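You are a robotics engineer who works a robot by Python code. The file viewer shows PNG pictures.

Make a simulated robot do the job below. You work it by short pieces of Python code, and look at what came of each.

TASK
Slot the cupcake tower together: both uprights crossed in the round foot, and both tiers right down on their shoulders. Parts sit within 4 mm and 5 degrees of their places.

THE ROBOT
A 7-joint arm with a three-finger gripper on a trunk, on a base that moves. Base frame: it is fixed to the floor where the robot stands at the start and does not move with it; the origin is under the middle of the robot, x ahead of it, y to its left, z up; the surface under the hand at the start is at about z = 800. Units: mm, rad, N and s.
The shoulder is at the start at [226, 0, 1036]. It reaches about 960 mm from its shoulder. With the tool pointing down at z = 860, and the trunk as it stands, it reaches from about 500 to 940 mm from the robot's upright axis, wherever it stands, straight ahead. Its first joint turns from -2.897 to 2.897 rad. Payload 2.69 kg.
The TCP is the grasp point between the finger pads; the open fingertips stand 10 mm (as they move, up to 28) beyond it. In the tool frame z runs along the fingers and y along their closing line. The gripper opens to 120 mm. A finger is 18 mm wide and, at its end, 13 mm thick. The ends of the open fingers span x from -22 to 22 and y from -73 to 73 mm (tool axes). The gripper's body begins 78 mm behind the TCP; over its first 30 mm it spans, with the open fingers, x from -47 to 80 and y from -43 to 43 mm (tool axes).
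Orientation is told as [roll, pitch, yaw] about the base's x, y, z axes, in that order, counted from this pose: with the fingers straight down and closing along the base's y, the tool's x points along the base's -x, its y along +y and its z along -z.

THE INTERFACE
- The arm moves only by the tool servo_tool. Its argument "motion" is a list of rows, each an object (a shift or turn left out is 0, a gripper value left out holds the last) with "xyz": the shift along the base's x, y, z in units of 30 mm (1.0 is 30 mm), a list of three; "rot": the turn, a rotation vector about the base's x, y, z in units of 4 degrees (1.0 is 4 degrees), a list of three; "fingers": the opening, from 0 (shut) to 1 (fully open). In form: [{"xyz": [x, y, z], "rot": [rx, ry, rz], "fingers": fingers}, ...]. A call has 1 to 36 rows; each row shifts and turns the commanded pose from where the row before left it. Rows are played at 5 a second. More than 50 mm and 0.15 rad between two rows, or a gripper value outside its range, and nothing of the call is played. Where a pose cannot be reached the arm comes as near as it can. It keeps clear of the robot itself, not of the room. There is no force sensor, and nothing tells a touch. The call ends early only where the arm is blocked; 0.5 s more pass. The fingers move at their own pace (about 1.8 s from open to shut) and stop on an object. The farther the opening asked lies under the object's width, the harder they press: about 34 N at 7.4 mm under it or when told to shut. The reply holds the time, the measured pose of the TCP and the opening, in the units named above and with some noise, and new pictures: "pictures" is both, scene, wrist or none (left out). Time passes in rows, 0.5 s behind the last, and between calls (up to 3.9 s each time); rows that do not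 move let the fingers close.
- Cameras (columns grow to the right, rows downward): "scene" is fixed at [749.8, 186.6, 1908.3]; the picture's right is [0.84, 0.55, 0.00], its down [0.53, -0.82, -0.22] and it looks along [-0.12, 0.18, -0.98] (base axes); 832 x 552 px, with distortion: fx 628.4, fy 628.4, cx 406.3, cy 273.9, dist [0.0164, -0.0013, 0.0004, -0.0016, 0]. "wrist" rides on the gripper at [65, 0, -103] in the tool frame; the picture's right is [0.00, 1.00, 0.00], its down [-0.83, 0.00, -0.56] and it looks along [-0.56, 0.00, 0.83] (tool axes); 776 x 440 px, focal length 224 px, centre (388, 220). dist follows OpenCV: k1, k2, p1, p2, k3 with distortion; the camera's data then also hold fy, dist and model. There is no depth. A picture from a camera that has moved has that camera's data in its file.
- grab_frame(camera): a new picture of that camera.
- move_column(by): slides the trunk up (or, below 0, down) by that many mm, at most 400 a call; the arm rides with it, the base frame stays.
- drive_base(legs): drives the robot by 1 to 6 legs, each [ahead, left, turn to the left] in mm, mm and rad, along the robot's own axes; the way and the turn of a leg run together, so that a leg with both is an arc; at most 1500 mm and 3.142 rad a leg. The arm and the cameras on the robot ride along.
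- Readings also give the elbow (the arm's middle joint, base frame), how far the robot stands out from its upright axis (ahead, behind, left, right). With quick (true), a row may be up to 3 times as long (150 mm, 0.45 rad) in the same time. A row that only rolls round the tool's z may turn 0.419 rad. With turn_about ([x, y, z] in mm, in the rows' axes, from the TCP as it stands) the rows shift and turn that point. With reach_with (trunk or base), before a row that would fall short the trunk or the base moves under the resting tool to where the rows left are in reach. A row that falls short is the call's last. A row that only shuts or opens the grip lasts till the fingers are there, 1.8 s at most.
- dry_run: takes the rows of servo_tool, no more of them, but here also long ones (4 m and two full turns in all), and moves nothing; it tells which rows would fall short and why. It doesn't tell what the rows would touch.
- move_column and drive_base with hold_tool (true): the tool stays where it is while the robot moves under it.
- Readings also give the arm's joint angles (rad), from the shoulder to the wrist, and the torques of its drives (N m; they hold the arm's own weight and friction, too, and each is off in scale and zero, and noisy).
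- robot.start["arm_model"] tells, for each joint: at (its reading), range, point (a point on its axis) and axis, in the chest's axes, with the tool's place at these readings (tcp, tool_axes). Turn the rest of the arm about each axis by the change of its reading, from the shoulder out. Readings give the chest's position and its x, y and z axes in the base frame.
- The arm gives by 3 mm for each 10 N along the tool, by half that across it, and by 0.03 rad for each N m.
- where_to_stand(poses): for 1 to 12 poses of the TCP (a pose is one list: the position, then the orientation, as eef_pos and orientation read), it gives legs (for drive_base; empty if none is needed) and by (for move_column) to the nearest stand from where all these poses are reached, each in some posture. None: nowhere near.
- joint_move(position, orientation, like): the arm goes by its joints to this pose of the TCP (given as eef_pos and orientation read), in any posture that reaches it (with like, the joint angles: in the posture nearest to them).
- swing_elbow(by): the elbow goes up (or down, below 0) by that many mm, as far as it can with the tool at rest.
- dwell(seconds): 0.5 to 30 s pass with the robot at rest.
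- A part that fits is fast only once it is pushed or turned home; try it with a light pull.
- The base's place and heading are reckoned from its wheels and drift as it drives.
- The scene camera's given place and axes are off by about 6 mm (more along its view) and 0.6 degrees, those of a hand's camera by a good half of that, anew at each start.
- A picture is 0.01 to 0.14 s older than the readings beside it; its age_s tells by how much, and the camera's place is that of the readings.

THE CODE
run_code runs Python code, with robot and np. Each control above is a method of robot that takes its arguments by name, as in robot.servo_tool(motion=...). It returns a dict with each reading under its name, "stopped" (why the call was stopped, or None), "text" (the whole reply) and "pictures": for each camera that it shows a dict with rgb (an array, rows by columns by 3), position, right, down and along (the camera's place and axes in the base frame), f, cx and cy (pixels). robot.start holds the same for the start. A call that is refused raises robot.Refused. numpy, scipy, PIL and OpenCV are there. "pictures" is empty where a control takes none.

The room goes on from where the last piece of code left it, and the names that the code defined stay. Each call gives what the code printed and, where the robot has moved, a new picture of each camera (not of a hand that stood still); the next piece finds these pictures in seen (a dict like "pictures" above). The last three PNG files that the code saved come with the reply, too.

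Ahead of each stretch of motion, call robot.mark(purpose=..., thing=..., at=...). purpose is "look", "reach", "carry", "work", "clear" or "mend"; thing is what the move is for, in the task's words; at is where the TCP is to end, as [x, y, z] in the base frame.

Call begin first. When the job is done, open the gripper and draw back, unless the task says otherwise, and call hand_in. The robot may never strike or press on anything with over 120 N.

Request:
begin()

```text
The code runs in /workdir/runs/start0.
t: 0.0
eef_pos: [529.2, -94.0, 1053.0]
orientation: [-0.001, -0.001, -0.001]
grip_width: 120.1
joint angles: [1.375, 1.752, -0.899, 2.15, -1.007, 1.998, -2.178]
joint torques: [0.21, 8.38, 3.8, -3.45, 0.09, 0.03, 0.0]
elbow: [320.4, -337.8, 1122.9]
trunk travel left (down, up): [-613.0, 0.0]
robot x, y, heading: [-0.3, 0.1, -0.003]
stands out: [579.0, 306.0, 306.0, 405.0]
chest position: [125.5, -0.2, 1037.3]
chest axes: [[1.0, 0.0, 0.0], [0.0, 1.0, 0.0], [0.0, 0.0, 1.0]]
at 0 s; pictures: scene, wrist
```

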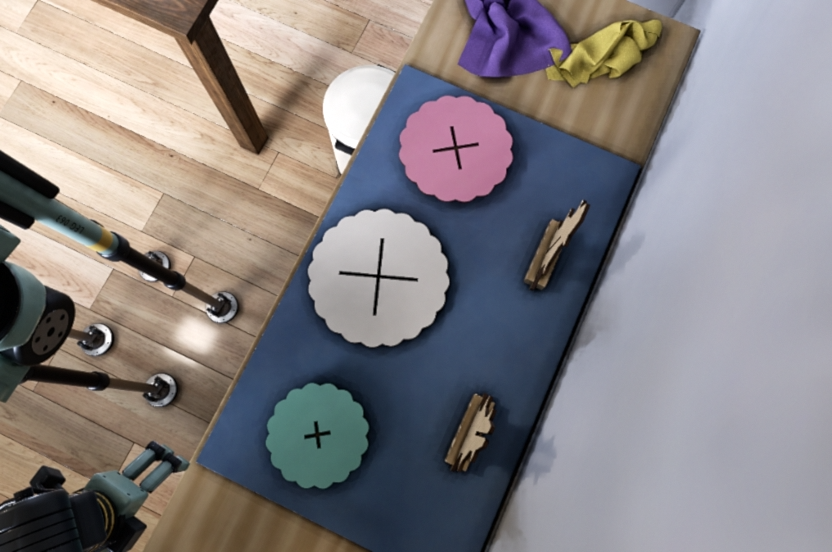

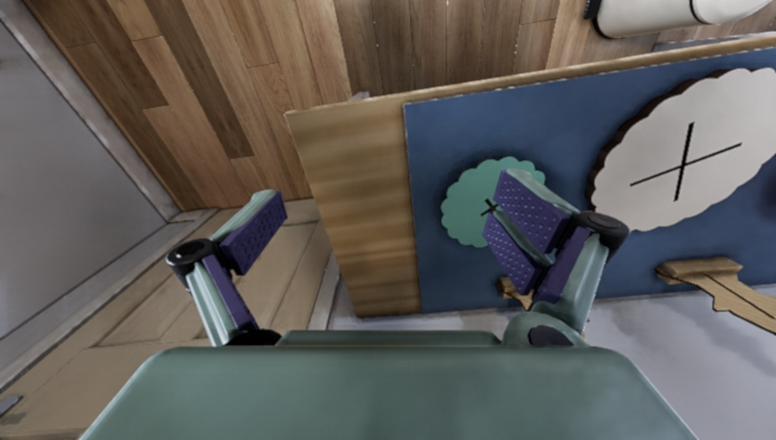

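```python
import numpy as np, cv2, json
from PIL import Image
s=robot.start
print({k:(v if k not in('pictures',) else None) for k,v in s.items()})
for c,p in s['pictures'].items():
    print(c,{k:(v if k!='rgb' else v.shape) for k,v in p.items()})
def crop(img,box,sc,name):
    im=Image.fromarray(img).crop(box); im=im.resize((int(im.width*sc),int(im.height*sc)),Image.BICUBIC); im.save(name)
S=s['pictures']['scene']['rgb'];W=s['pictures']['wrist']['rgb']
crop(S,(490,180,620,310),7,'a.png')
crop(S,(410,370,540,500),7,'b.png')
crop(W,(420,30,776,350),3,'c.png')
```

```text
{'stopped': None, 'text': 't: 0.0\neef_pos: [529.2, -94.0, 1053.0]\norientation: [-0.001, -0.001, -0.001]\ngrip_width: 120.1\njoint angles: [1.375, 1.752, -0.899, 2.15, -1.007, 1.998, -2.178]\njoint torques: [0.21, 8.38, 3.8, -3.45, 0.09, 0.03, 0.0]\nelbow: [320.4, -337.8, 1122.9]\ntrunk travel left (down, up): [-613.0, 0.0]\nrobot x, y, heading: [-0.3, 0.1, -0.003]\nstands out: [579.0, 306.0, 306.0, 405.0]\nchest position: [125.5, -0.2, 1037.3]\nchest axes: [[1.0, 0.0, 0.0], [0.0, 1.0, 0.0], [0.0, 0.0, 1.0]]', 't': 0.0, 'eef_pos': [529.2, -94.0, 1053.0], 'orientation': [-0.001, -0.001, -0.001], 'grip_width': 120.1, 'joint angles': [1.375, 1.752, -0.899, 2.15, -1.007, 1.998, -2.178], 'joint torques': [0.21, 8.38, 3.8, -3.45, 0.09, 0.03, 0.0], 'elbow': [320.4, -337.8, 1122.9], 'trunk travel left (down, up)': [-613.0, 0.0], 'robot x, y, heading': [-0.3, 0.1, -0.003], 'stands out': [579.0, 306.0, 306.0, 405.0], 'chest position': [125.5, -0.2, 1037.3], 'chest axes': [[1.0, 0.0, 0.0], [0.0, 1.0, 0.0], [0.0, 0.0, 1.0]], 'pictures': None, 'arm_model': {'at': [1.37602, 1.75161, -0.89919, 2.15042, -1.00758, 1.9977, -2.17852], 'range': [[-2.86234, 2.86234], [-1.15192, 2.16421], [-2.56563, 2.56563], [0.03491, 2.56563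], [-2.86234, 2.86234], [-2.00713, 2.00713], [-3.00197, 3.00197]], 'point': [[100.0, 0.0, 100.0], [100.0, 0.0, 0.0], [120.6, -104.2, 19.4], [194.9, -338.2, 86.4], [274.8, -275.6, 151.1], [402.2, -92.7, 252.4], [402.1, -92.7, 182.4]], 'axis': [[0.0, 0.0, -1.0], [-0.9811, -0.1936, 0.0], [0.1904, -0.9651, 0.1799], [-0.6377, 0.0177, 0.7701], [0.5202, 0.7472, 0.4136], [-0.8208, 0.5712, 0.0004], [-0.0007, -0.0002, -1.0]], 'slides': [False, False, False, False, False, False, False], 'tcp': [402.0, -92.7, 17.0], 'tool_axes': [[-1.0, 0.0002, 0.0007], [0.0002, 1.0, -0.0002], [-0.0007, -0.0002, -1.0]]}}
scene {'position': array([ 749.8,  186.6, 1908.3]), 'right': array([0.8379, 0.5458, 0.    ]), 'down': array([ 0.5326, -0.8178, -0.2182]), 'along': array([-0.1191,  0.1828, -0.9759]), 'f': 628.4, 'cx': 406.3, 'cy': 273.9, 'fy': 628.4, 'dist': array([ 0.0164, -0.0013,  0.0004, -0.0016,  0.    ]), 'model': 'radial', 'age_s': 0.039, 'rgb': (552, 832, 3)}
wrist {'position': array([ 463. ,  -92.1, 1156.1]), 'right': array([-5.3e-03,  1.0e+00, -5.0e-04]), 'down': array([0.8317, 0.0048, 0.5552]), 'along': array([ 0.5552,  0.0025, -0.8317]), 'f': 224.3, 'cx': 388.0, 'cy': 220.0, 'age_s': 0.034, 'rgb': (440, 776, 3)}
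at 0 s; pictures: a.png, b.png, c.png
```

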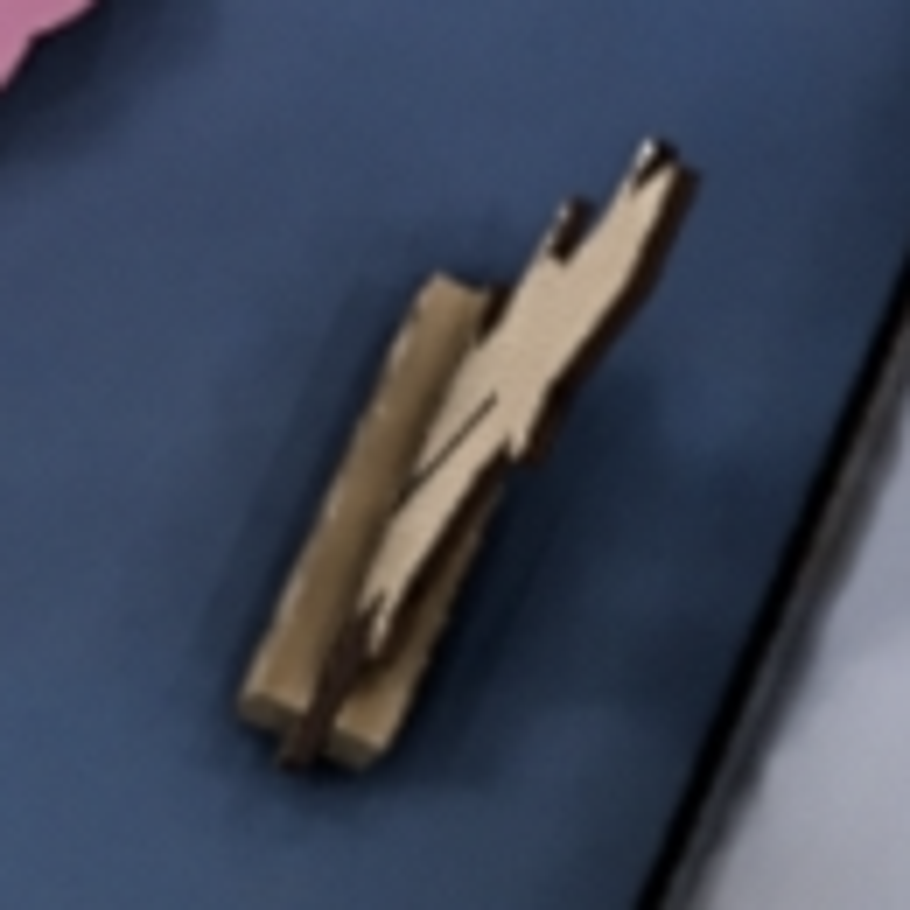

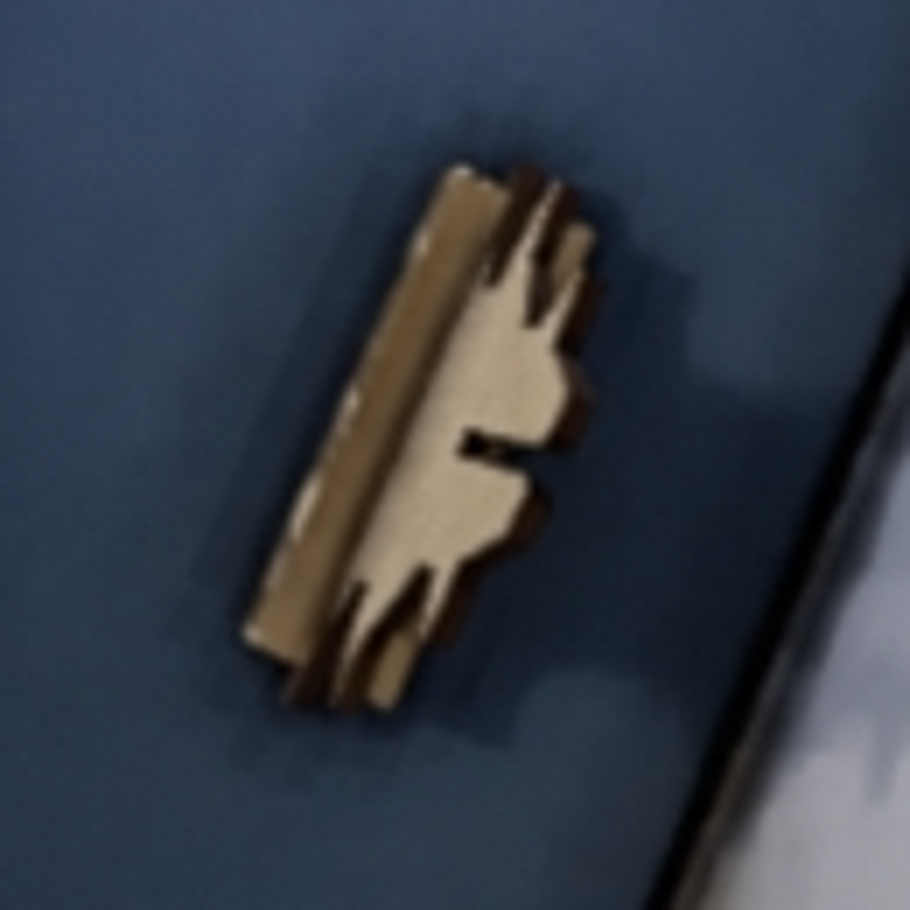

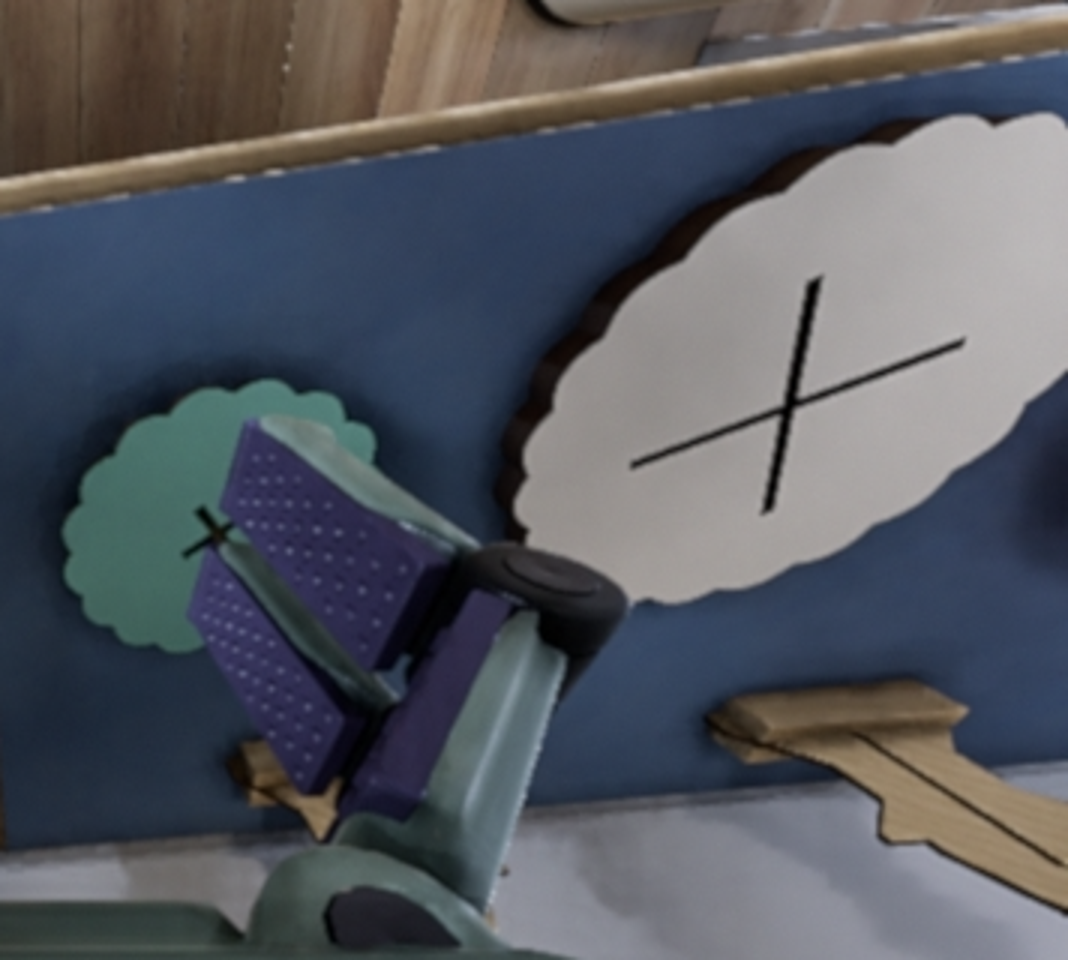

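```python
def avg(cam,n=8):
    fr=[robot.grab_frame(camera=cam) for _ in range(n)]
    ps=[f['pictures'][cam] for f in fr]
    p=dict(ps[-1]); p['rgb']=np.clip(np.mean([q['rgb'].astype(float) for q in ps],0)+.5,0,255).astype(np.uint8)
    for k in('position','right','down','along'): p[k]=np.mean([q[k] for q in ps],0)
    return p
SC0=avg('scene');WR0=avg('wrist')
print(WR0['position'],WR0['right'],WR0['down'],WR0['along'])
def K(p): return np.array([[p['f'],0,p['cx']],[0,p.get('fy',p['f']),p['cy']],[0,0,1.]])
def Rm(p): return np.array([p['right'],p['down'],p['along']],float)
def ray(p,uv):
    uv=np.array(uv,float).reshape(-1,1,2)
    n=cv2.undistortPoints(uv,K(p),np.array(p.get('dist',np.zeros(5)),float)).reshape(-1,2)
    d=np.c_[n,np.ones(len(n))]@Rm(p)
    return d/np.linalg.norm(d,axis=1,keepdims=True)
def bp(p,uv,z):
    d=ray(p,uv); t=(z-p['position'][2])/d[:,2]
    return p['position']+d*t[:,None]
def proj(p,X):
    X=np.array(X,float).reshape(-1,3)
    c=(X-p['position'])@Rm(p).T
    uv,_=cv2.projectPoints(c,np.zeros(3),np.zeros(3),K(p),np.array(p.get('dist',np.zeros(5)),float))
    return uv.reshape(-1,2)
def tri(obs):
    A=np.zeros((3,3));b=np.zeros(3);L=[]
    for p,uv in obs:
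        d=ray(p,uv)[0];M=np.eye(3)-np.outer(d,d);A+=M;b+=M@p['position'];L.append((M,p['position']))
    X=np.linalg.solve(A,b);return X,[round(float(np.linalg.norm(M@(X-o))),1) for M,o in L]
np.set_printoptions(precision=1,suppress=True)
for n,uv in dict(foot=(379,276),pink=(456,148),green=(317,434),A=(541,255),B=(467,433)).items(): print(n,bp(SC0,uv,810))
print(tri([(SC0,(379,276)),(WR0,(420+790/3,30+405/3))]))
print(tri([(SC0,(317,434)),(WR0,(420+213/3,30+534/3))]))
crop(SC0['rgb'],(290,80,530,360),4,'a.png')
crop(SC0['rgb'],(250,365,390,505),7,'b.png')
crop(WR0['rgb'],(630,230,776,350),7,'c.png')
```

```text
[ 463.   -92.1 1156.1] [-5.3e-03  1.0e+00 -5.0e-04] [0.8317 0.0048 0.5552] [ 0.5552  0.0025 -0.8317]
foot [[576.9 362.4 810. ]]
pink [[561.9 645.9 810. ]]
green [[640.7  77.5 810. ]]
A [[800.3 554.2 810. ]]
B [[852.6 217.2 810. ]]
(array([580.1, 359.7, 824.5]), [0.9, 0.9])
(array([646.1,  78.4, 842.1]), [3.2, 3.2])
at 0 s; pictures: a.png, b.png, c.png
```

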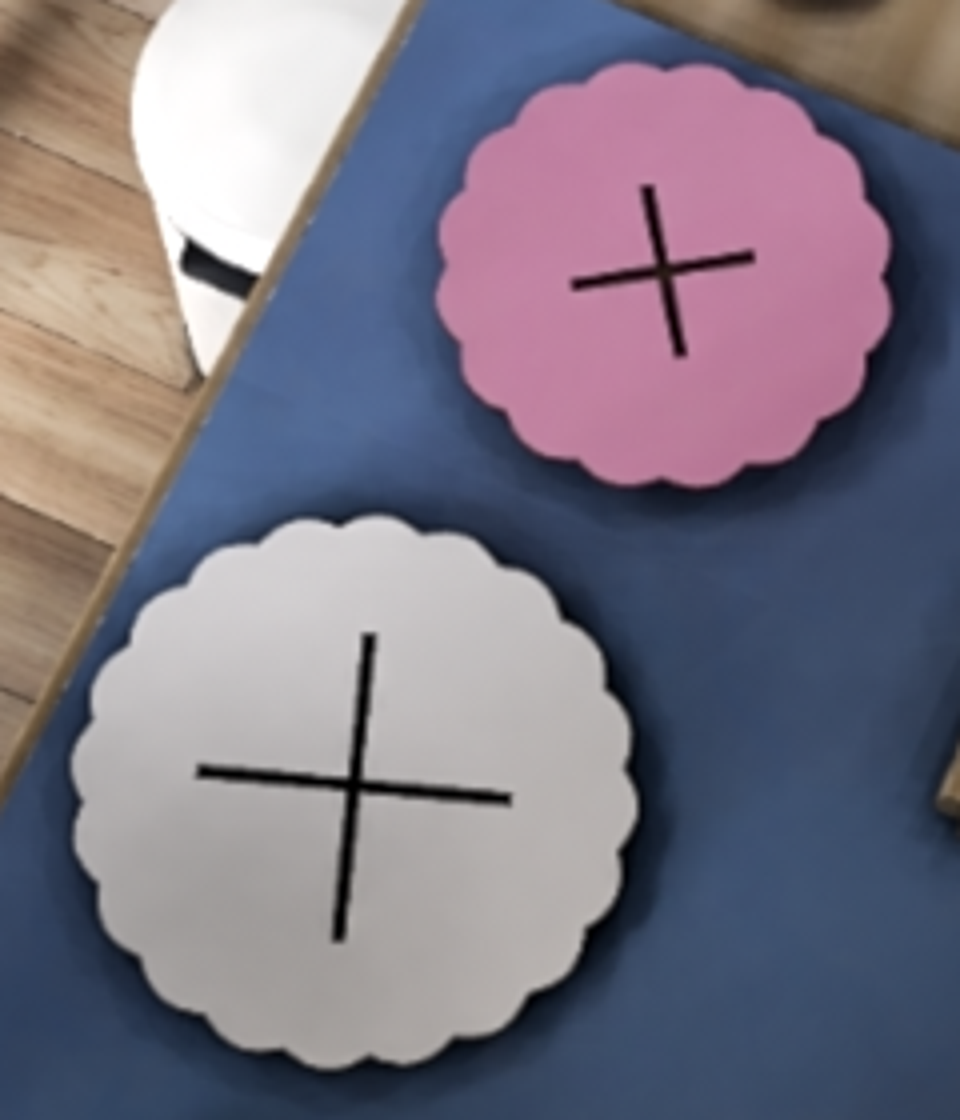

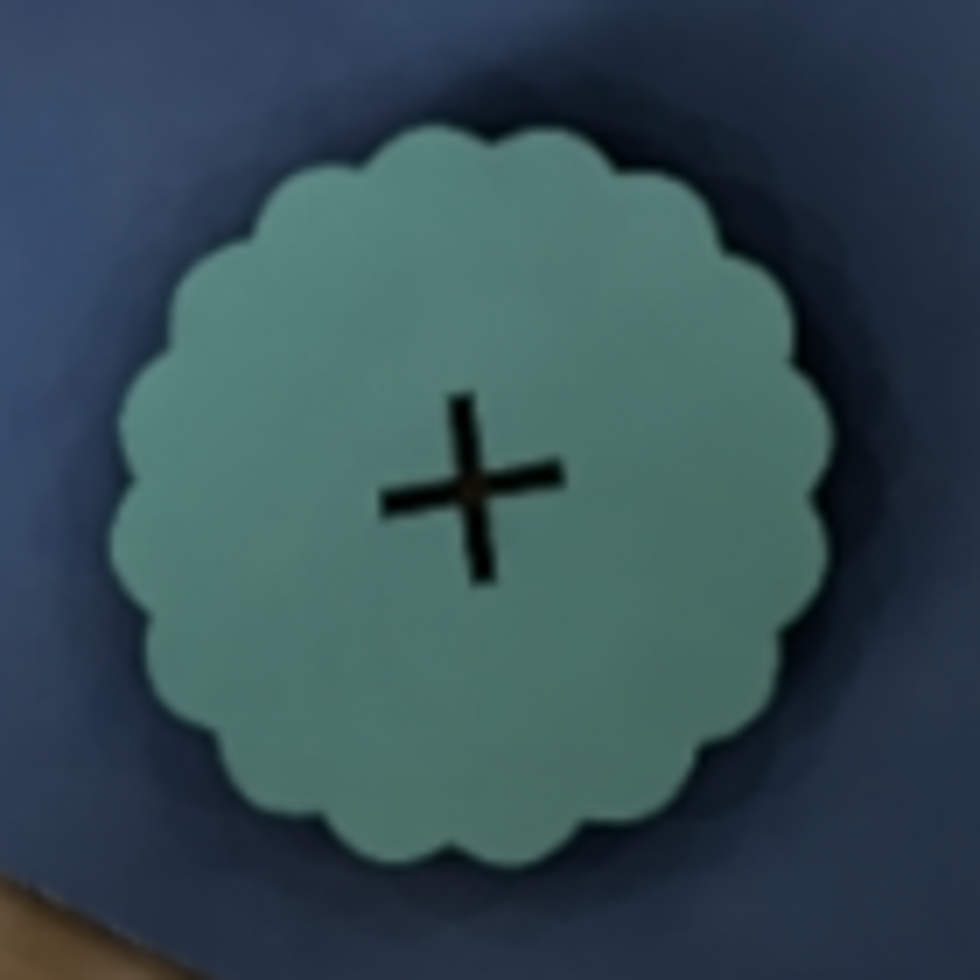

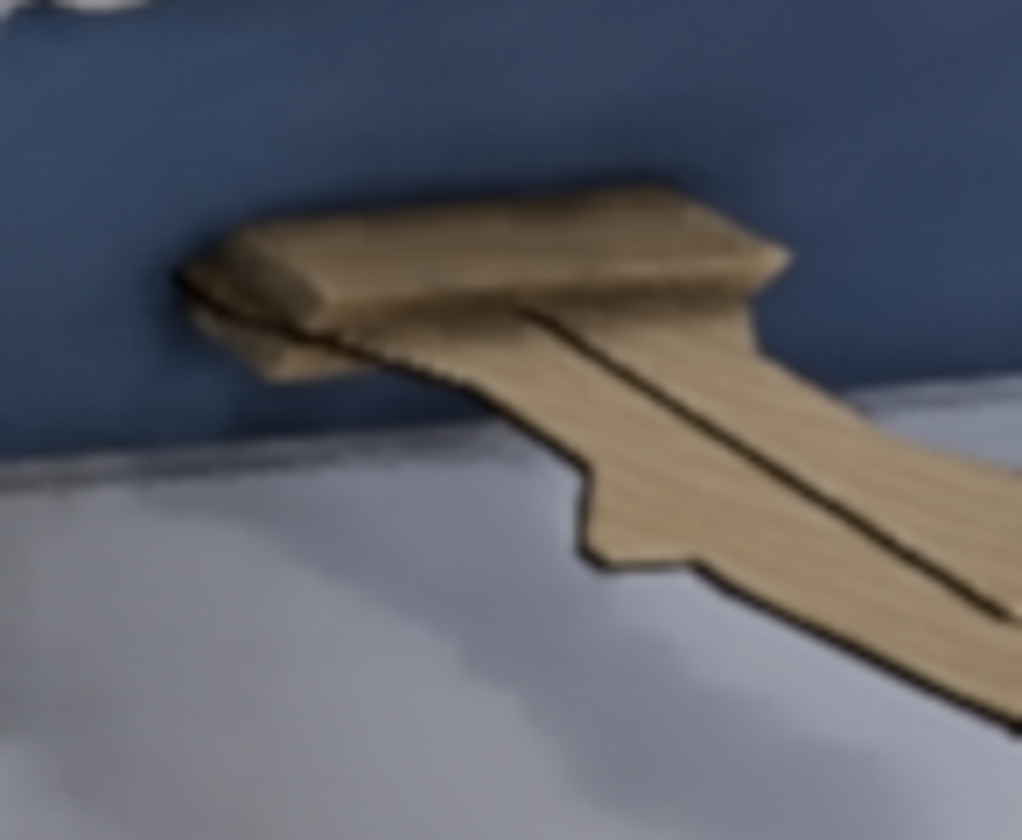

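```python
def rect(p,o,u,v,ur,vr,sc,name=None,grid=None):
    us=np.arange(ur[0],ur[1],1/sc);vs=np.arange(vr[1],vr[0],-1/sc)
    U,V=np.meshgrid(us,vs)
    X=np.array(o,float)+U[...,None]*np.array(u,float)+V[...,None]*np.array(v,float)
    uv=proj(p,X.reshape(-1,3)).reshape(U.shape+(2,)).astype(np.float32)
    im=cv2.remap(p['rgb'],uv[...,0],uv[...,1],cv2.INTER_CUBIC)
    if grid:
        im=im.copy()
        for a in np.arange(np.ceil(ur[0]/grid)*grid,ur[1],grid):
            x=int(round((a-ur[0])*sc)); 
            im[:,x]=(0.6*im[:,x]+0.4*np.array([255,255,0])).astype(np.uint8); cv2.putText(im,'%g'%a,(x+2,12),0,.4,(255,255,0),1)
        for a in np.arange(np.ceil(vr[0]/grid)*grid,vr[1],grid):
            y=min(int(round((vr[1]-a)*sc)),im.shape[0]-1); im[y]=(0.6*im[y]+0.4*np.array([255,255,0])).astype(np.uint8); cv2.putText(im,'%g'%a,(2,y-2),0,.4,(255,255,0),1)
    if name: Image.fromarray(im).save(name)
    return im
rect(SC0,(0,0,803),(1,0,0),(0,1,0),(200,1100),(-200,1000),0.9,'a.png',100)
rect(WR0,(0,0,803),(1,0,0),(0,1,0),(200,1100),(-200,1000),0.9,'b.png',100)
# stand A corners
def sA(x,y): return (490+x/7-.43,180+y/7-.43)
def sB(x,y): return (410+x/7-.43,370+y/7-.43)
def wA(x,y): return (630+x/7-.43,230+y/7-.43)
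print(tri([(SC0,sA(245,690)),(WR0,wA(335,297))]))
print(tri([(SC0,sA(437,275)),(WR0,wA(792,255))]))
print(tri([(SC0,sA(497,395)),(WR0,wA(1008,618))]))
print(tri([(SC0,sA(515,455)),(WR0,wA(603,568))]))
print(tri([(SC0,sA(290,765)),(WR0,wA(178,275))]))
for z in (835,):
  print(bp(SC0,[sA(245,690),sA(437,275),sA(380,755),sB(245,632),sB(457,168),sB(388,707),sB(595,232)],z))
```

```text
(array([796.8, 492.6, 838.6]), [0.9, 0.9])
(array([782. , 613.3, 836.3]), [0.3, 0.3])
(array([805.1, 557.1, 933.8]), [0.2, 0.2])
(array([831.6, 551. , 895.7]), [16.7, 16.7])
(array([817.8, 490.2, 809.6]), [1.1, 1.1])
[[796.2 494.1 835. ]
 [781.8 614.  835. ]
 [832.8 498.2 835. ]
 [841.9 160.3 835. ]
 [827.5 278.1 835. ]
 [878.9 164.3 835. ]
 [863.  283.3 835. ]]
at 0 s; pictures: a.png, b.png
```

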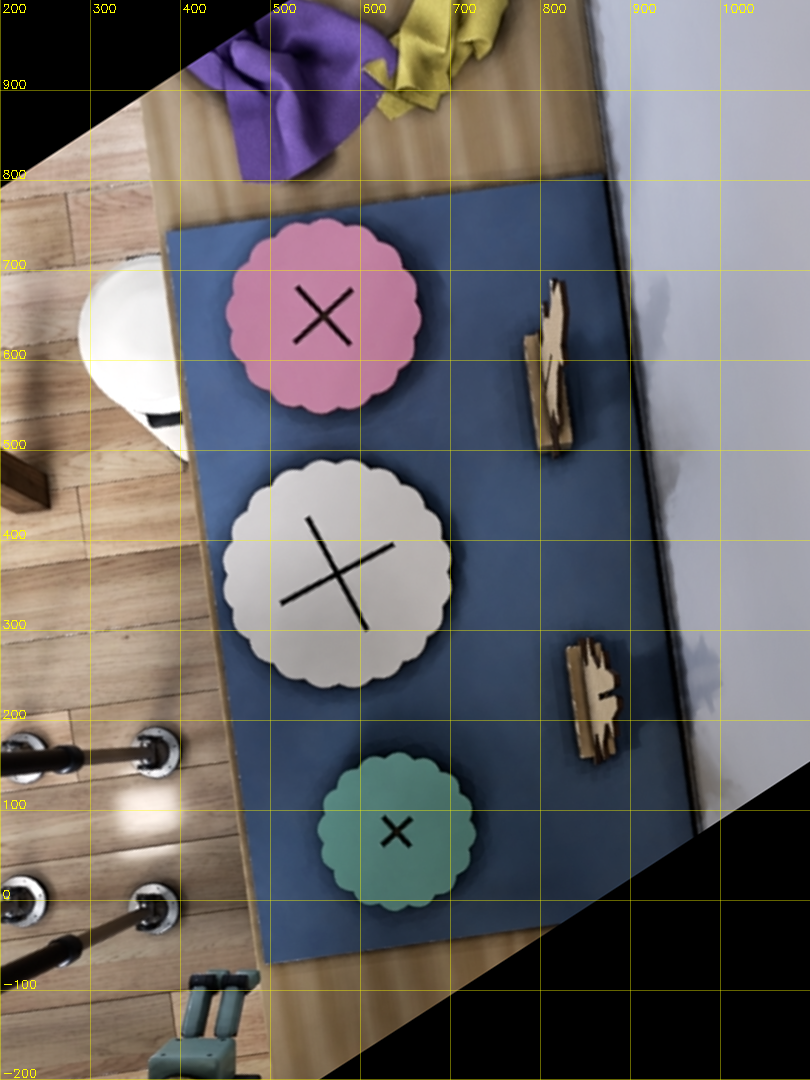

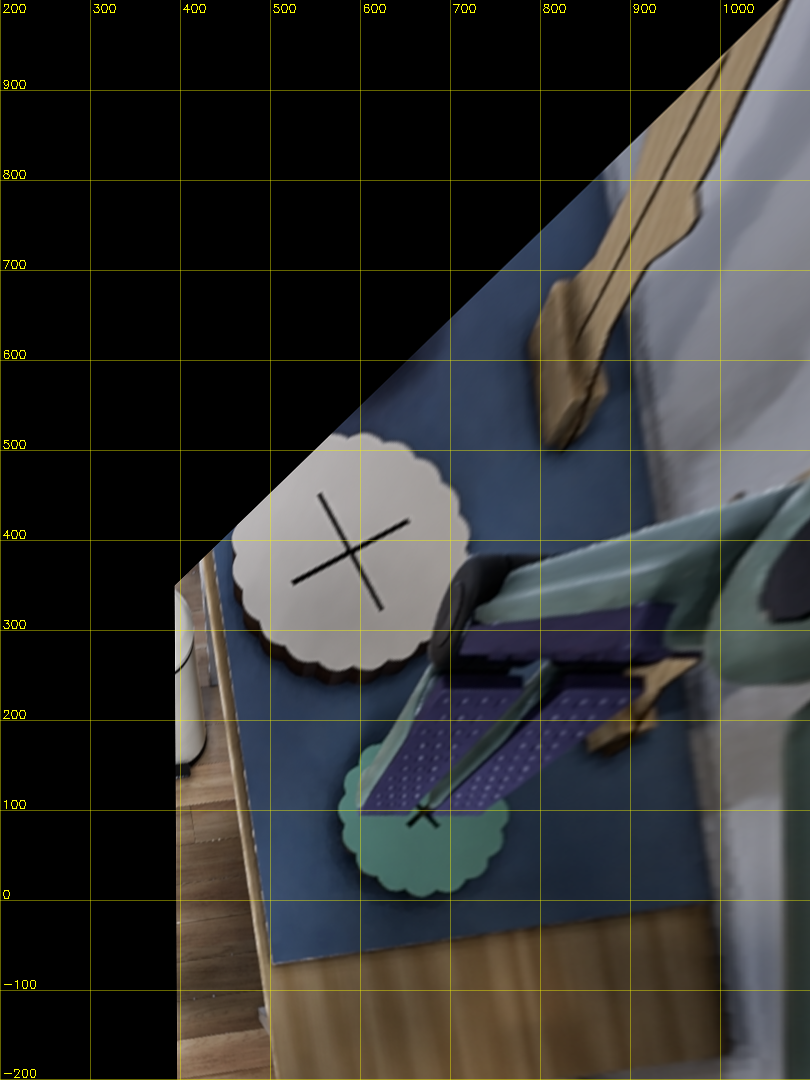

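```python
th=np.radians(6.9); tu=np.array([-np.sin(th),np.cos(th),0]); tn=np.array([np.cos(th),np.sin(th),0])
a=rect(SC0,(805,557,0),-tu,(0,0,1),(-100,100),(790,1100),3,None,20)
b=rect(WR0,(805,557,0),-tu,(0,0,1),(-100,100),(790,1100),3,None,20)
c=rect(SC0,(850.5,221.5,0),-tu,(0,0,1),(-100,100),(790,1100),3,None,20)
Image.fromarray(np.hstack([a,b,c])).save('a.png')
print(bp(SC0,[(255,152),(345,170),(222,307),(160,390)],0))
print(tri([(SC0,(345,146)),(WR0,(693,15))]))
crop(WR0['rgb'],(480,240,620,350),7,'c.png')
crop(WR0['rgb'],(560,0,776,110),5,'b.png')
```

```text
[[-115.6  616.     0. ]
 [ 163.6  724.2    0. ]
 [ 100.1  148.4    0. ]
 [  96.4 -152.2    0. ]]
(array([314.4, 630. , 468. ]), [41.3, 41.3])
at 0 s; pictures: a.png, c.png, b.png
```

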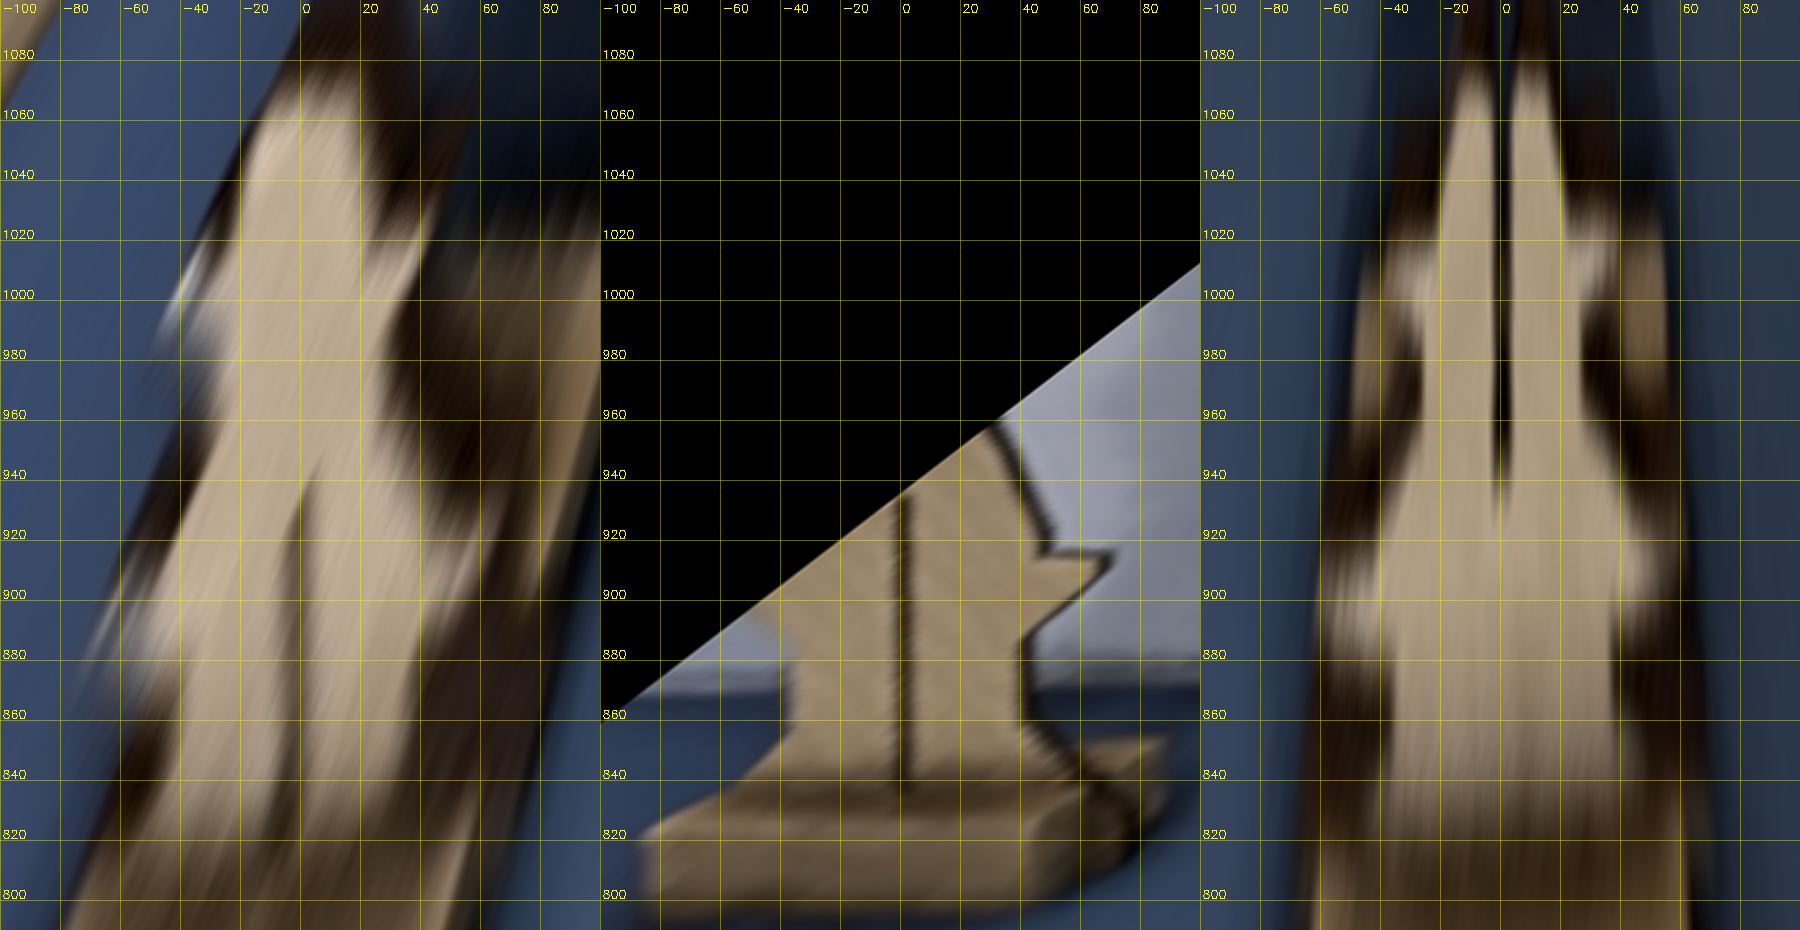

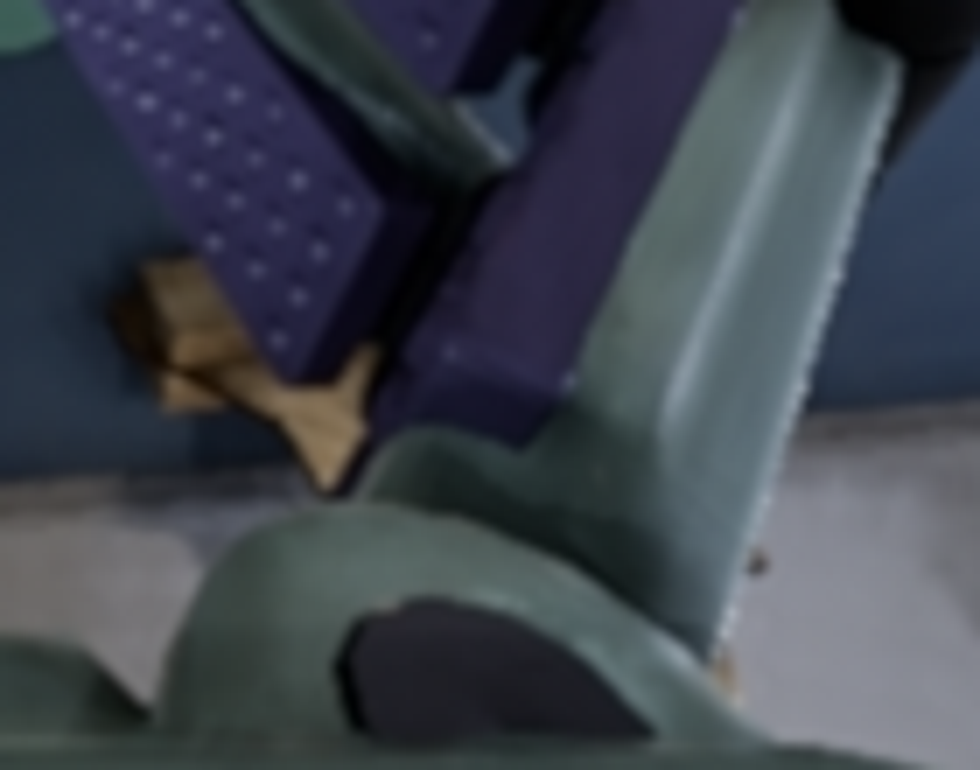

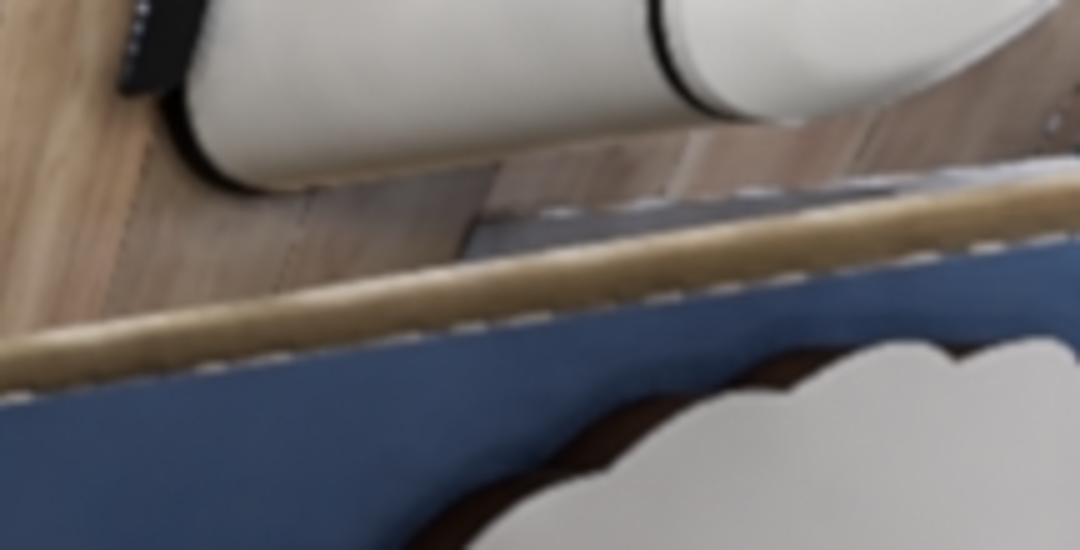

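```python
from scipy.spatial.transform import Rotation as Ro, Slerp
from scipy.optimize import least_squares
R0=np.diag([-1.,1,-1])
def Rof(o): return Ro.from_euler('xyz',o).as_matrix()@R0
def oof(R): return Ro.from_matrix(R@R0.T).as_euler('xyz')
def Rhp(h,a,roll=0):
    return Ro.from_euler('z',h,degrees=True).as_matrix()@Ro.from_euler('y',-(90-a),degrees=True).as_matrix()@R0@Ro.from_euler('z',roll,degrees=True).as_matrix()
am=s['arm_model']
def fk(q,chest=np.array(s['chest position']),allp=False):
    R=np.eye(3);t=np.zeros(3);P=[];AX=[]
    for i in range(7):
        a=np.array(am['axis'][i]);a=a/np.linalg.norm(a);p=np.array(am['point'][i])
        P.append(R@p+t+chest);AX.append(R@a)
        Ri=Ro.from_rotvec(a*(q[i]-am['at'][i])).as_matrix()
        t=t+R@(p-Ri@p);R=R@Ri
    X=R@np.array(am['tcp'])+t+chest;Rt=R@np.array(am['tool_axes']).T
    return (X,Rt,np.array(P),np.array(AX)) if allp else (X,Rt)
def longrows(p0,Ra,wps):
    rows=[]
    for p,R in wps:
        rows.append(dict(xyz=list((np.array(p)-p0)/30),rot=list(Ro.from_matrix(R@Ra.T).as_rotvec()/np.radians(4))))
        p0=np.array(p,float);Ra=R
    return rows
def hd(h): return np.array([np.cos(np.radians(h)),np.sin(np.radians(h)),0])
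Z=np.array([0,0,1.])
Bc=np.array([853,221.5,0]);Ac=np.array([807.5,557,0]);Fc=np.array([580,360,0.])
p0=np.array(s['eef_pos']);Ra=Rof(s['orientation'])
R97=Rhp(97,45)
gB=Bc-41*hd(97)+915*Z; gA=Ac-41*hd(97)+915*Z
wps=[(gB-100*R97[:,2],R97),(gB,R97),(gB+60*Z,R97),(Fc-41*hd(117)+975*Z,Rhp(117,45)),(Fc-41*hd(117)+915*Z,Rhp(117,45)),(Fc-120*hd(117)+975*Z,Rhp(117,45)),
(gA-100*R97[:,2],R97),(gA,R97),(gA+60*Z,R97),(Fc-41*hd(27)+1200*Z,Rhp(27,45)),(Fc-41*hd(27)+915*Z,Rhp(27,45))]
for n in range(1,len(wps)+1):
    r=robot.dry_run(motion=longrows(p0,Ra,wps[:n]));print(n,r['text'])
```

```text
1 would fall short: row 1 (row 1: joint 6, 7 at its end (1 is at the shoulder); short by 194.0 mm and 0.873 rad; another posture of the arm reaches the last pose; with reach_with the robot looks for a place from which the rows are in reach)
2 would fall short: row 1, 2 (row 1: joint 6, 7 at its end (1 is at the shoulder); short by 194.0 mm and 0.873 rad; another posture of the arm reaches the last pose; with reach_with the robot looks for a place from which the rows are in reach)
3 would fall short: row 1, 2, 3 (row 1: joint 6, 7 at its end (1 is at the shoulder); short by 194.0 mm and 0.873 rad; another posture of the arm reaches the last pose; with reach_with the robot looks for a place from which the rows are in reach)
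4 would fall short: row 1, 2, 3, 4 (row 1: joint 6, 7 at its end (1 is at the shoulder); short by 194.0 mm and 0.873 rad; another posture of the arm reaches the last pose; with reach_with the robot looks for a place from which the rows are in reach)
5 would fall short: row 1, 2, 3, 4, 5 (row 1: joint 6, 7 at its end (1 is at the shoulder); short by 194.0 mm and 0.873 rad; another posture of the arm reaches the last pose; with reach_with the robot looks for a place from which the rows are in reach)
6 would fall short: row 1, 2, 3, 4, 5, 6 (row 1: joint 6, 7 at its end (1 is at the shoulder); short by 194.0 mm and 0.873 rad; another posture of the arm reaches the last pose; with reach_with the robot looks for a place from which the rows are in reach)
7 would fall short: row 1, 2, 3, 4, 5, 6, 7 (row 1: joint 6, 7 at its end (1 is at the shoulder); short by 194.0 mm and 0.873 rad; another posture of the arm reaches the last pose; with reach_with the robot looks for a place from which the rows are in reach)
8 would fall short: row 1, 2, 3, 4, 5, 6, 7, 8 (row 1: joint 6, 7 at its end (1 is at the shoulder); short by 194.0 mm and 0.873 rad; another posture of the arm reaches the last pose; with reach_with the robot looks for a place from which the rows are in reach)
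9 would fall short: row 1, 2, 3, 4, 5, 6, 7, 8, 9 (row 1: joint 6, 7 at its end (1 is at the shoulder); short by 194.0 mm and 0.873 rad; another posture of the arm reaches the last pose; with reach_with the robot looks for a place from which the rows are in reach)
10 would fall short: row 1, 2, 3, 4, 5, 6, 7, 8, 9, 10 (row 1: joint 6, 7 at its end (1 is at the shoulder); short by 194.0 mm and 0.873 rad; another posture of the arm reaches the last pose; with reach_with the robot looks for a place from which the rows are in reach)
11 would fall short: row 1, 2, 3, 4, 5, 6, 7, 8, 9, 10 (row 1: joint 6, 7 at its end (1 is at the shoulder); short by 194.0 mm and 0.873 rad; another posture of the arm reaches the last pose; with reach_with the robot looks for a place from which the rows are in reach)
at 0 s; pictures: scene, wrist
```

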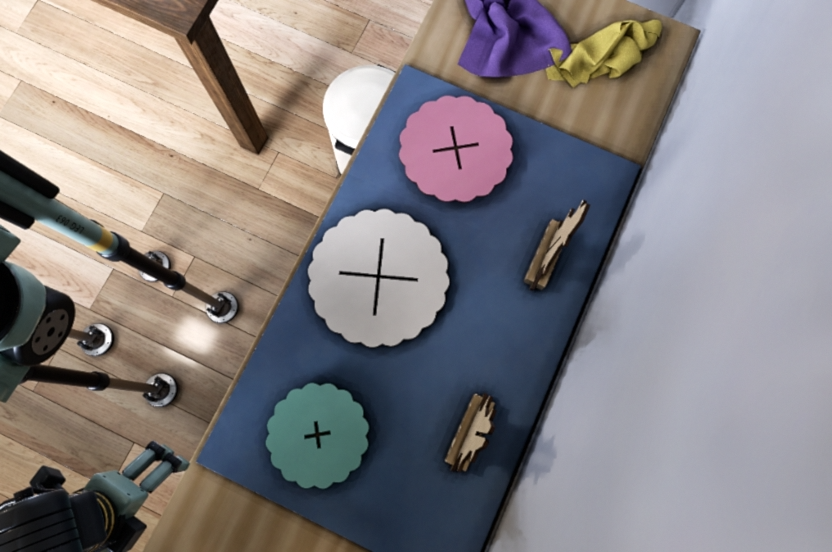

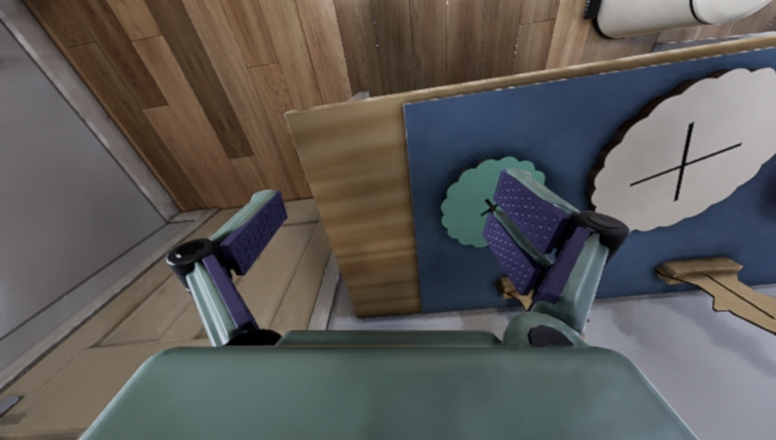

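```python
lo=np.array(am['range'])[:,0];hi=np.array(am['range'])[:,1]
def ik(p,R,q0,chest=np.array(s['chest position']),w=0.5):
    def f(q):
        X,Rt=fk(q,chest)
        return np.r_[X-p,300*Ro.from_matrix(Rt@R.T).as_rotvec(),w*(q-q0)]
    r=least_squares(f,np.clip(q0,lo+1e-3,hi-1e-3),bounds=(lo,hi),max_nfev=60)
    return r.x,np.linalg.norm(r.fun[:6])
def iks(p,R,n=25,chest=np.array(s['chest position'])):
    rng=np.random.default_rng(0);out=[]
    for i in range(n):
        q,e=ik(p,R,rng.uniform(lo,hi),chest,0.05)
        if e<1: out.append(q)
    return out
np.set_printoptions(precision=2,suppress=True,linewidth=160)
for p,R in [wps[1],wps[4],wps[7],wps[9],wps[10]]:
    print(p)
    for q in sorted(iks(p,R,14),key=lambda q:q[0]): print('  ',q,fk(q,allp=True)[2][3].round())
```

```text
[858.   180.81 915.  ]
   [-0.55  1.76  1.76  1.08 -1.16 -1.94 -2.09] [ 546.  157. 1099.]
   [ 0.03  1.1  -0.11  1.08 -2.13  2.01  2.  ] [563.  -7. 906.]
   [ 0.05  1.11 -0.15  1.08 -2.09  1.99  2.01] [563. -13. 907.]
   [ 0.1   1.11 -0.24  1.08  1.13 -1.95 -1.11] [563. -25. 909.]
   [ 0.1   1.11 -0.25  1.08 -2.01  1.95  2.03] [563. -26. 909.]
   [ 0.28  2.09 -2.52  1.08 -2.86 -1.17 -1.73] [ 545.  -70. 1192.]
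   [ 0.28  2.09 -2.52  1.08 -2.86 -1.17 -1.73] [ 545.  -70. 1192.]
   [ 0.49  1.81 -1.84  1.08 -0.46  1.2   1.78] [ 552. -137. 1112.]
   [ 0.51  1.74 -1.73  1.08 -0.59  1.23  1.84] [ 553. -143. 1093.]
[598.61 323.47 915.  ]
   [ 0.01  0.79 -0.48  1.87 -1.73  2.01  2.5 ] [504.  13. 807.]
   [ 0.01  0.79 -0.48  1.87 -1.73  2.01  2.5 ] [504.  13. 807.]
   [ 0.01  0.79 -0.48  1.87 -1.73  2.01  2.5 ] [504.  13. 807.]
   [ 0.55  1.95 -1.74  1.87 -0.51  0.85  1.97] [ 531. -146. 1164.]
   [ 0.56  1.84 -1.66  1.87 -0.67  0.91  2.09] [ 538. -156. 1130.]
[812.5  516.31 915.  ]
   [-0.84  1.76  1.94  0.67 -1.19 -1.45 -1.55] [ 488.  242. 1093.]
   [-0.49  1.3  -0.11  0.67 -2.33  1.57  2.15] [538. 170. 975.]
   [-0.48  1.3  -0.12  0.67 -2.32  1.56  2.16] [539. 169. 975.]
   [-0.41  1.32 -0.34  0.67 -2.12  1.51  2.2 ] [547. 154. 979.]
   [-0.27  1.41 -0.87  0.67  1.51 -1.34 -0.89] [ 564.  121. 1004.]
   [-0.21  1.77 -1.95  0.67 -0.48  1.03  2.06] [ 566.  107. 1094.]
   [-0.2   1.71 -1.78  0.67  2.47 -1.07 -1.02] [ 570.  103. 1080.]
   [-0.19  1.61 -1.48  0.67 -1.01  1.14  2.2 ] [ 572.  102. 1053.]
[ 543.47  341.39 1200.  ]
   [-1.95  1.79  0.74  1.97  1.47  1.58  2.52] [ 120.  330. 1141.]
   [-1.84  1.7   0.67  1.97 -1.58 -1.72 -0.63] [ 152.  346. 1111.]
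   [ 0.14  1.98 -0.85  1.97 -1.71  1.93 -1.8 ] [ 548.  -17. 1201.]
   [ 0.18  2.02 -0.87  1.97  1.48 -1.87  1.35] [ 540.  -29. 1214.]
   [ 0.31  2.16 -0.93  1.97 -1.54  1.69 -1.79] [ 507.  -60. 1256.]
[543.47 341.39 915.  ]
   [-2.2   1.48  1.38  2.42 -1.13 -1.17 -0.76] [  44.  311. 1009.]
   [-1.98  0.91  1.07  2.42  2.2   1.69  2.69] [137. 282. 829.]
   [ 0.13  1.25 -1.28  2.42 -2.45  2.01 -1.76] [571. -12. 932.]
   [ 0.23  1.86 -1.53  2.43  1.02 -1.53  1.8 ] [ 569.  -46. 1141.]
   [ 0.24  2.05 -1.6   2.43 -2.07  1.37 -1.25] [ 546.  -41. 1201.]
at 0 s; pictures: none, as the robot has not moved
```

```python
q0=np.array(s['joint angles'])
pm=np.array([700,10,1020.]);Rm1=Rhp(72,45)
for seed in ([1.0,1.7,-1.3,1.7,1.8,-1.2,-0.3],[0.8,1.5,-1.1,1.7,1.5,-1.2,-0.3],[0.9,1.9,-1.5,1.7,2.0,-1.2,-0.3]):
    q1,e=ik(pm,Rm1,np.array(seed));print(q1,e,fk(q1,allp=True)[2][3])
    dev=[]
    for t in np.linspace(0,1,9):
        X,Rt=fk(q0+(q1-q0)*t);d=(pm-p0)/np.linalg.norm(pm-p0);v=X-p0;u=np.clip(v@d,0,np.linalg.norm(pm-p0))
        print('    ',X.round(),round(np.linalg.norm(v-u*d)))
q=q1
for p,R in wps:
    q,e=ik(p,R,q,w=.3);print(p,q,round(e,1),fk(q,allp=True)[2][3].round())
```

```text
[ 1.23  1.51 -1.12  1.91  2.06 -1.33 -0.52] 0.0005133584644370975 [ 377.22 -328.48 1029.25]
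     [ 528.  -93. 1054.] 3
     [ 515.   29. 1088.] 120
     [ 517.  105. 1189.] 231
     [ 567.  112. 1303.] 311
     [ 664.   65. 1362.] 344
     [ 766.    8. 1330.] 317
     [ 822.  -20. 1223.] 239
     [ 797.  -11. 1099.] 127
     [ 700.   10. 1020.] 0
[ 1.13  1.34 -0.97  1.91  1.91 -1.51 -0.44] 0.000584653295732192 [ 404.09 -308.17  973.19]
     [ 528.  -93. 1054.] 3
     [ 521.   34. 1094.] 124
     [ 523.  108. 1204.] 241
     [ 570.  105. 1325.] 326
     [ 665.   47. 1385.] 362
     [ 768.  -13. 1348.] 336
     [ 825.  -33. 1235.] 252
     [ 799.  -13. 1106.] 133
     [ 700.   10. 1020.] 0
[ 1.28  1.63 -1.22  1.91  2.18 -1.22 -0.59] 0.0006751932165170742 [ 361.09 -334.01 1069.54]
     [ 528.  -93. 1054.] 3
     [ 511.   26. 1085.] 119
     [ 512.  104. 1182.] 227
     [ 564.  117. 1291.] 304
     [ 662.   77. 1349.] 334
     [ 765.   21. 1318.] 306
     [ 820.  -11. 1214.] 230
     [ 795.   -9. 1094.] 122
     [ 700.   10. 1020.] 0
[866.61 110.62 985.71] [ 0.54  1.62 -1.28  0.94  2.19 -1.57 -1.2 ] 0.0 [ 551. -156. 1064.]
[858.   180.81 915.  ] [ 0.5   1.52 -1.35  1.08  2.12 -1.4  -1.14] 0.0 [ 558. -143. 1026.]
[858.   180.81 975.  ] [ 0.48  1.6  -1.3   1.03  2.16 -1.46 -1.1 ] 0.0 [ 560. -135. 1058.]
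[598.61 323.47 975.  ] [ 0.53  1.58 -1.31  1.84  2.17 -1.22 -0.75] 0.0 [ 553. -153. 1051.]
[598.61 323.47 915.  ] [ 0.55  1.51 -1.41  1.87  2.09 -1.16 -0.8 ] 0.0 [ 550. -159. 1020.]
[634.48 253.08 975.  ] [ 0.66  1.55 -1.29  1.79  2.22 -1.35 -0.89] 0.0 [ 532. -193. 1040.]
[821.11 446.12 985.71] [-0.01  1.67 -1.37  0.84  2.1  -1.25 -0.88] 0.0 [ 583.   39. 1079.]
[812.5  516.31 915.  ] [-0.19  1.58 -1.41  0.67  2.06 -1.16 -0.93] 0.0 [ 572.  103. 1047.]
[812.5  516.31 975.  ] [-0.23  1.67 -1.39  0.59  2.09 -1.25 -0.92] 0.0 [ 566.  115. 1079.]
[ 543.47  341.39 1200.  ] [ 0.31  2.16 -0.93  1.97  1.6  -1.69  1.35] 0.0 [ 507.  -60. 1256.]
[543.47 341.39 915.  ] [ 0.23  1.83 -1.52  2.43  1.01 -1.56  1.78] 0.0 [ 572.  -46. 1131.]
at 0 s; pictures: none, as the robot has not moved
```

```python
def devi(qa,qb):
    Xa=fk(qa)[0];Xb=fk(qb)[0];L=np.linalg.norm(Xb-Xa);d=(Xb-Xa)/L;m=0
    for t in np.linspace(0,1,13):
        X=fk(qa+(qb-qa)*t)[0];v=X-Xa;u=np.clip(v@d,0,L);m=max(m,np.linalg.norm(v-u*d))
    return m
res=[]
for pm_ in ([700,10,1020],[740,40,1060],[760,30,1120],[720,50,1120],[780,20,1170]):
  for h,a in((72,45),(65,30),(55,30),(50,40)):
    for seed in ([0.9,1.5,-1.1,1.7,1.3,-1.0,-0.3],[0.9,1.9,-1.5,1.7,2.0,-1.0,-0.3]):
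        q1,e=ik(np.array(pm_,float),Rhp(h,a),np.array(seed));res.append((devi(q0,q1),pm_,h,a,q1,e))
for r in sorted(res,key=lambda r:r[0])[:14]: print(round(r[0]),r[1:4],r[4],round(r[5],1))
print(robot.joint_move.__doc__)
```

```text
275 ([780, 20, 1170], 72, 45) [ 0.99  1.89 -1.13  1.37  2.33 -1.43 -0.65] 0.0
276 ([720, 50, 1120], 55, 30) [ 1.32  1.73 -1.12  2.02  2.12 -0.87 -0.21] 0.0
277 ([720, 50, 1120], 50, 40) [ 1.31  1.89 -1.12  1.98  2.12 -0.95 -0.07] 0.0
278 ([780, 20, 1170], 50, 40) [ 1.18  1.93 -1.13  1.67  2.19 -1.08 -0.23] 0.0
279 ([780, 20, 1170], 55, 30) [ 1.19  1.78 -1.09  1.71  2.2  -1.   -0.35] 0.0
281 ([720, 50, 1120], 65, 30) [ 1.24  1.65 -1.09  1.91  2.23 -1.02 -0.43] 0.0
281 ([780, 20, 1170], 65, 30) [ 1.11  1.73 -1.07  1.58  2.3  -1.16 -0.55] 0.0
287 ([720, 50, 1120], 72, 45) [ 1.14  1.81 -1.12  1.73  2.29 -1.27 -0.52] 0.0
290 ([760, 30, 1120], 55, 30) [ 1.26  1.72 -1.15  1.87  2.14 -0.91 -0.31] 0.0
290 ([760, 30, 1120], 50, 40) [ 1.24  1.88 -1.18  1.84  2.13 -0.98 -0.18] 0.0
294 ([760, 30, 1120], 65, 30) [ 1.18  1.66 -1.12  1.75  2.25 -1.07 -0.53] 0.0
296 ([760, 30, 1120], 72, 45) [ 1.07  1.82 -1.16  1.57  2.29 -1.32 -0.61] 0.0
297 ([740, 40, 1060], 55, 30) [ 1.32  1.66 -1.25  2.03  2.06 -0.8  -0.29] 0.0
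297 ([700, 10, 1020], 55, 30) [ 1.47  1.57 -1.29  2.15  2.05 -0.8  -0.36] 0.0
None
at 0 s; pictures: none, as the robot has not moved
```

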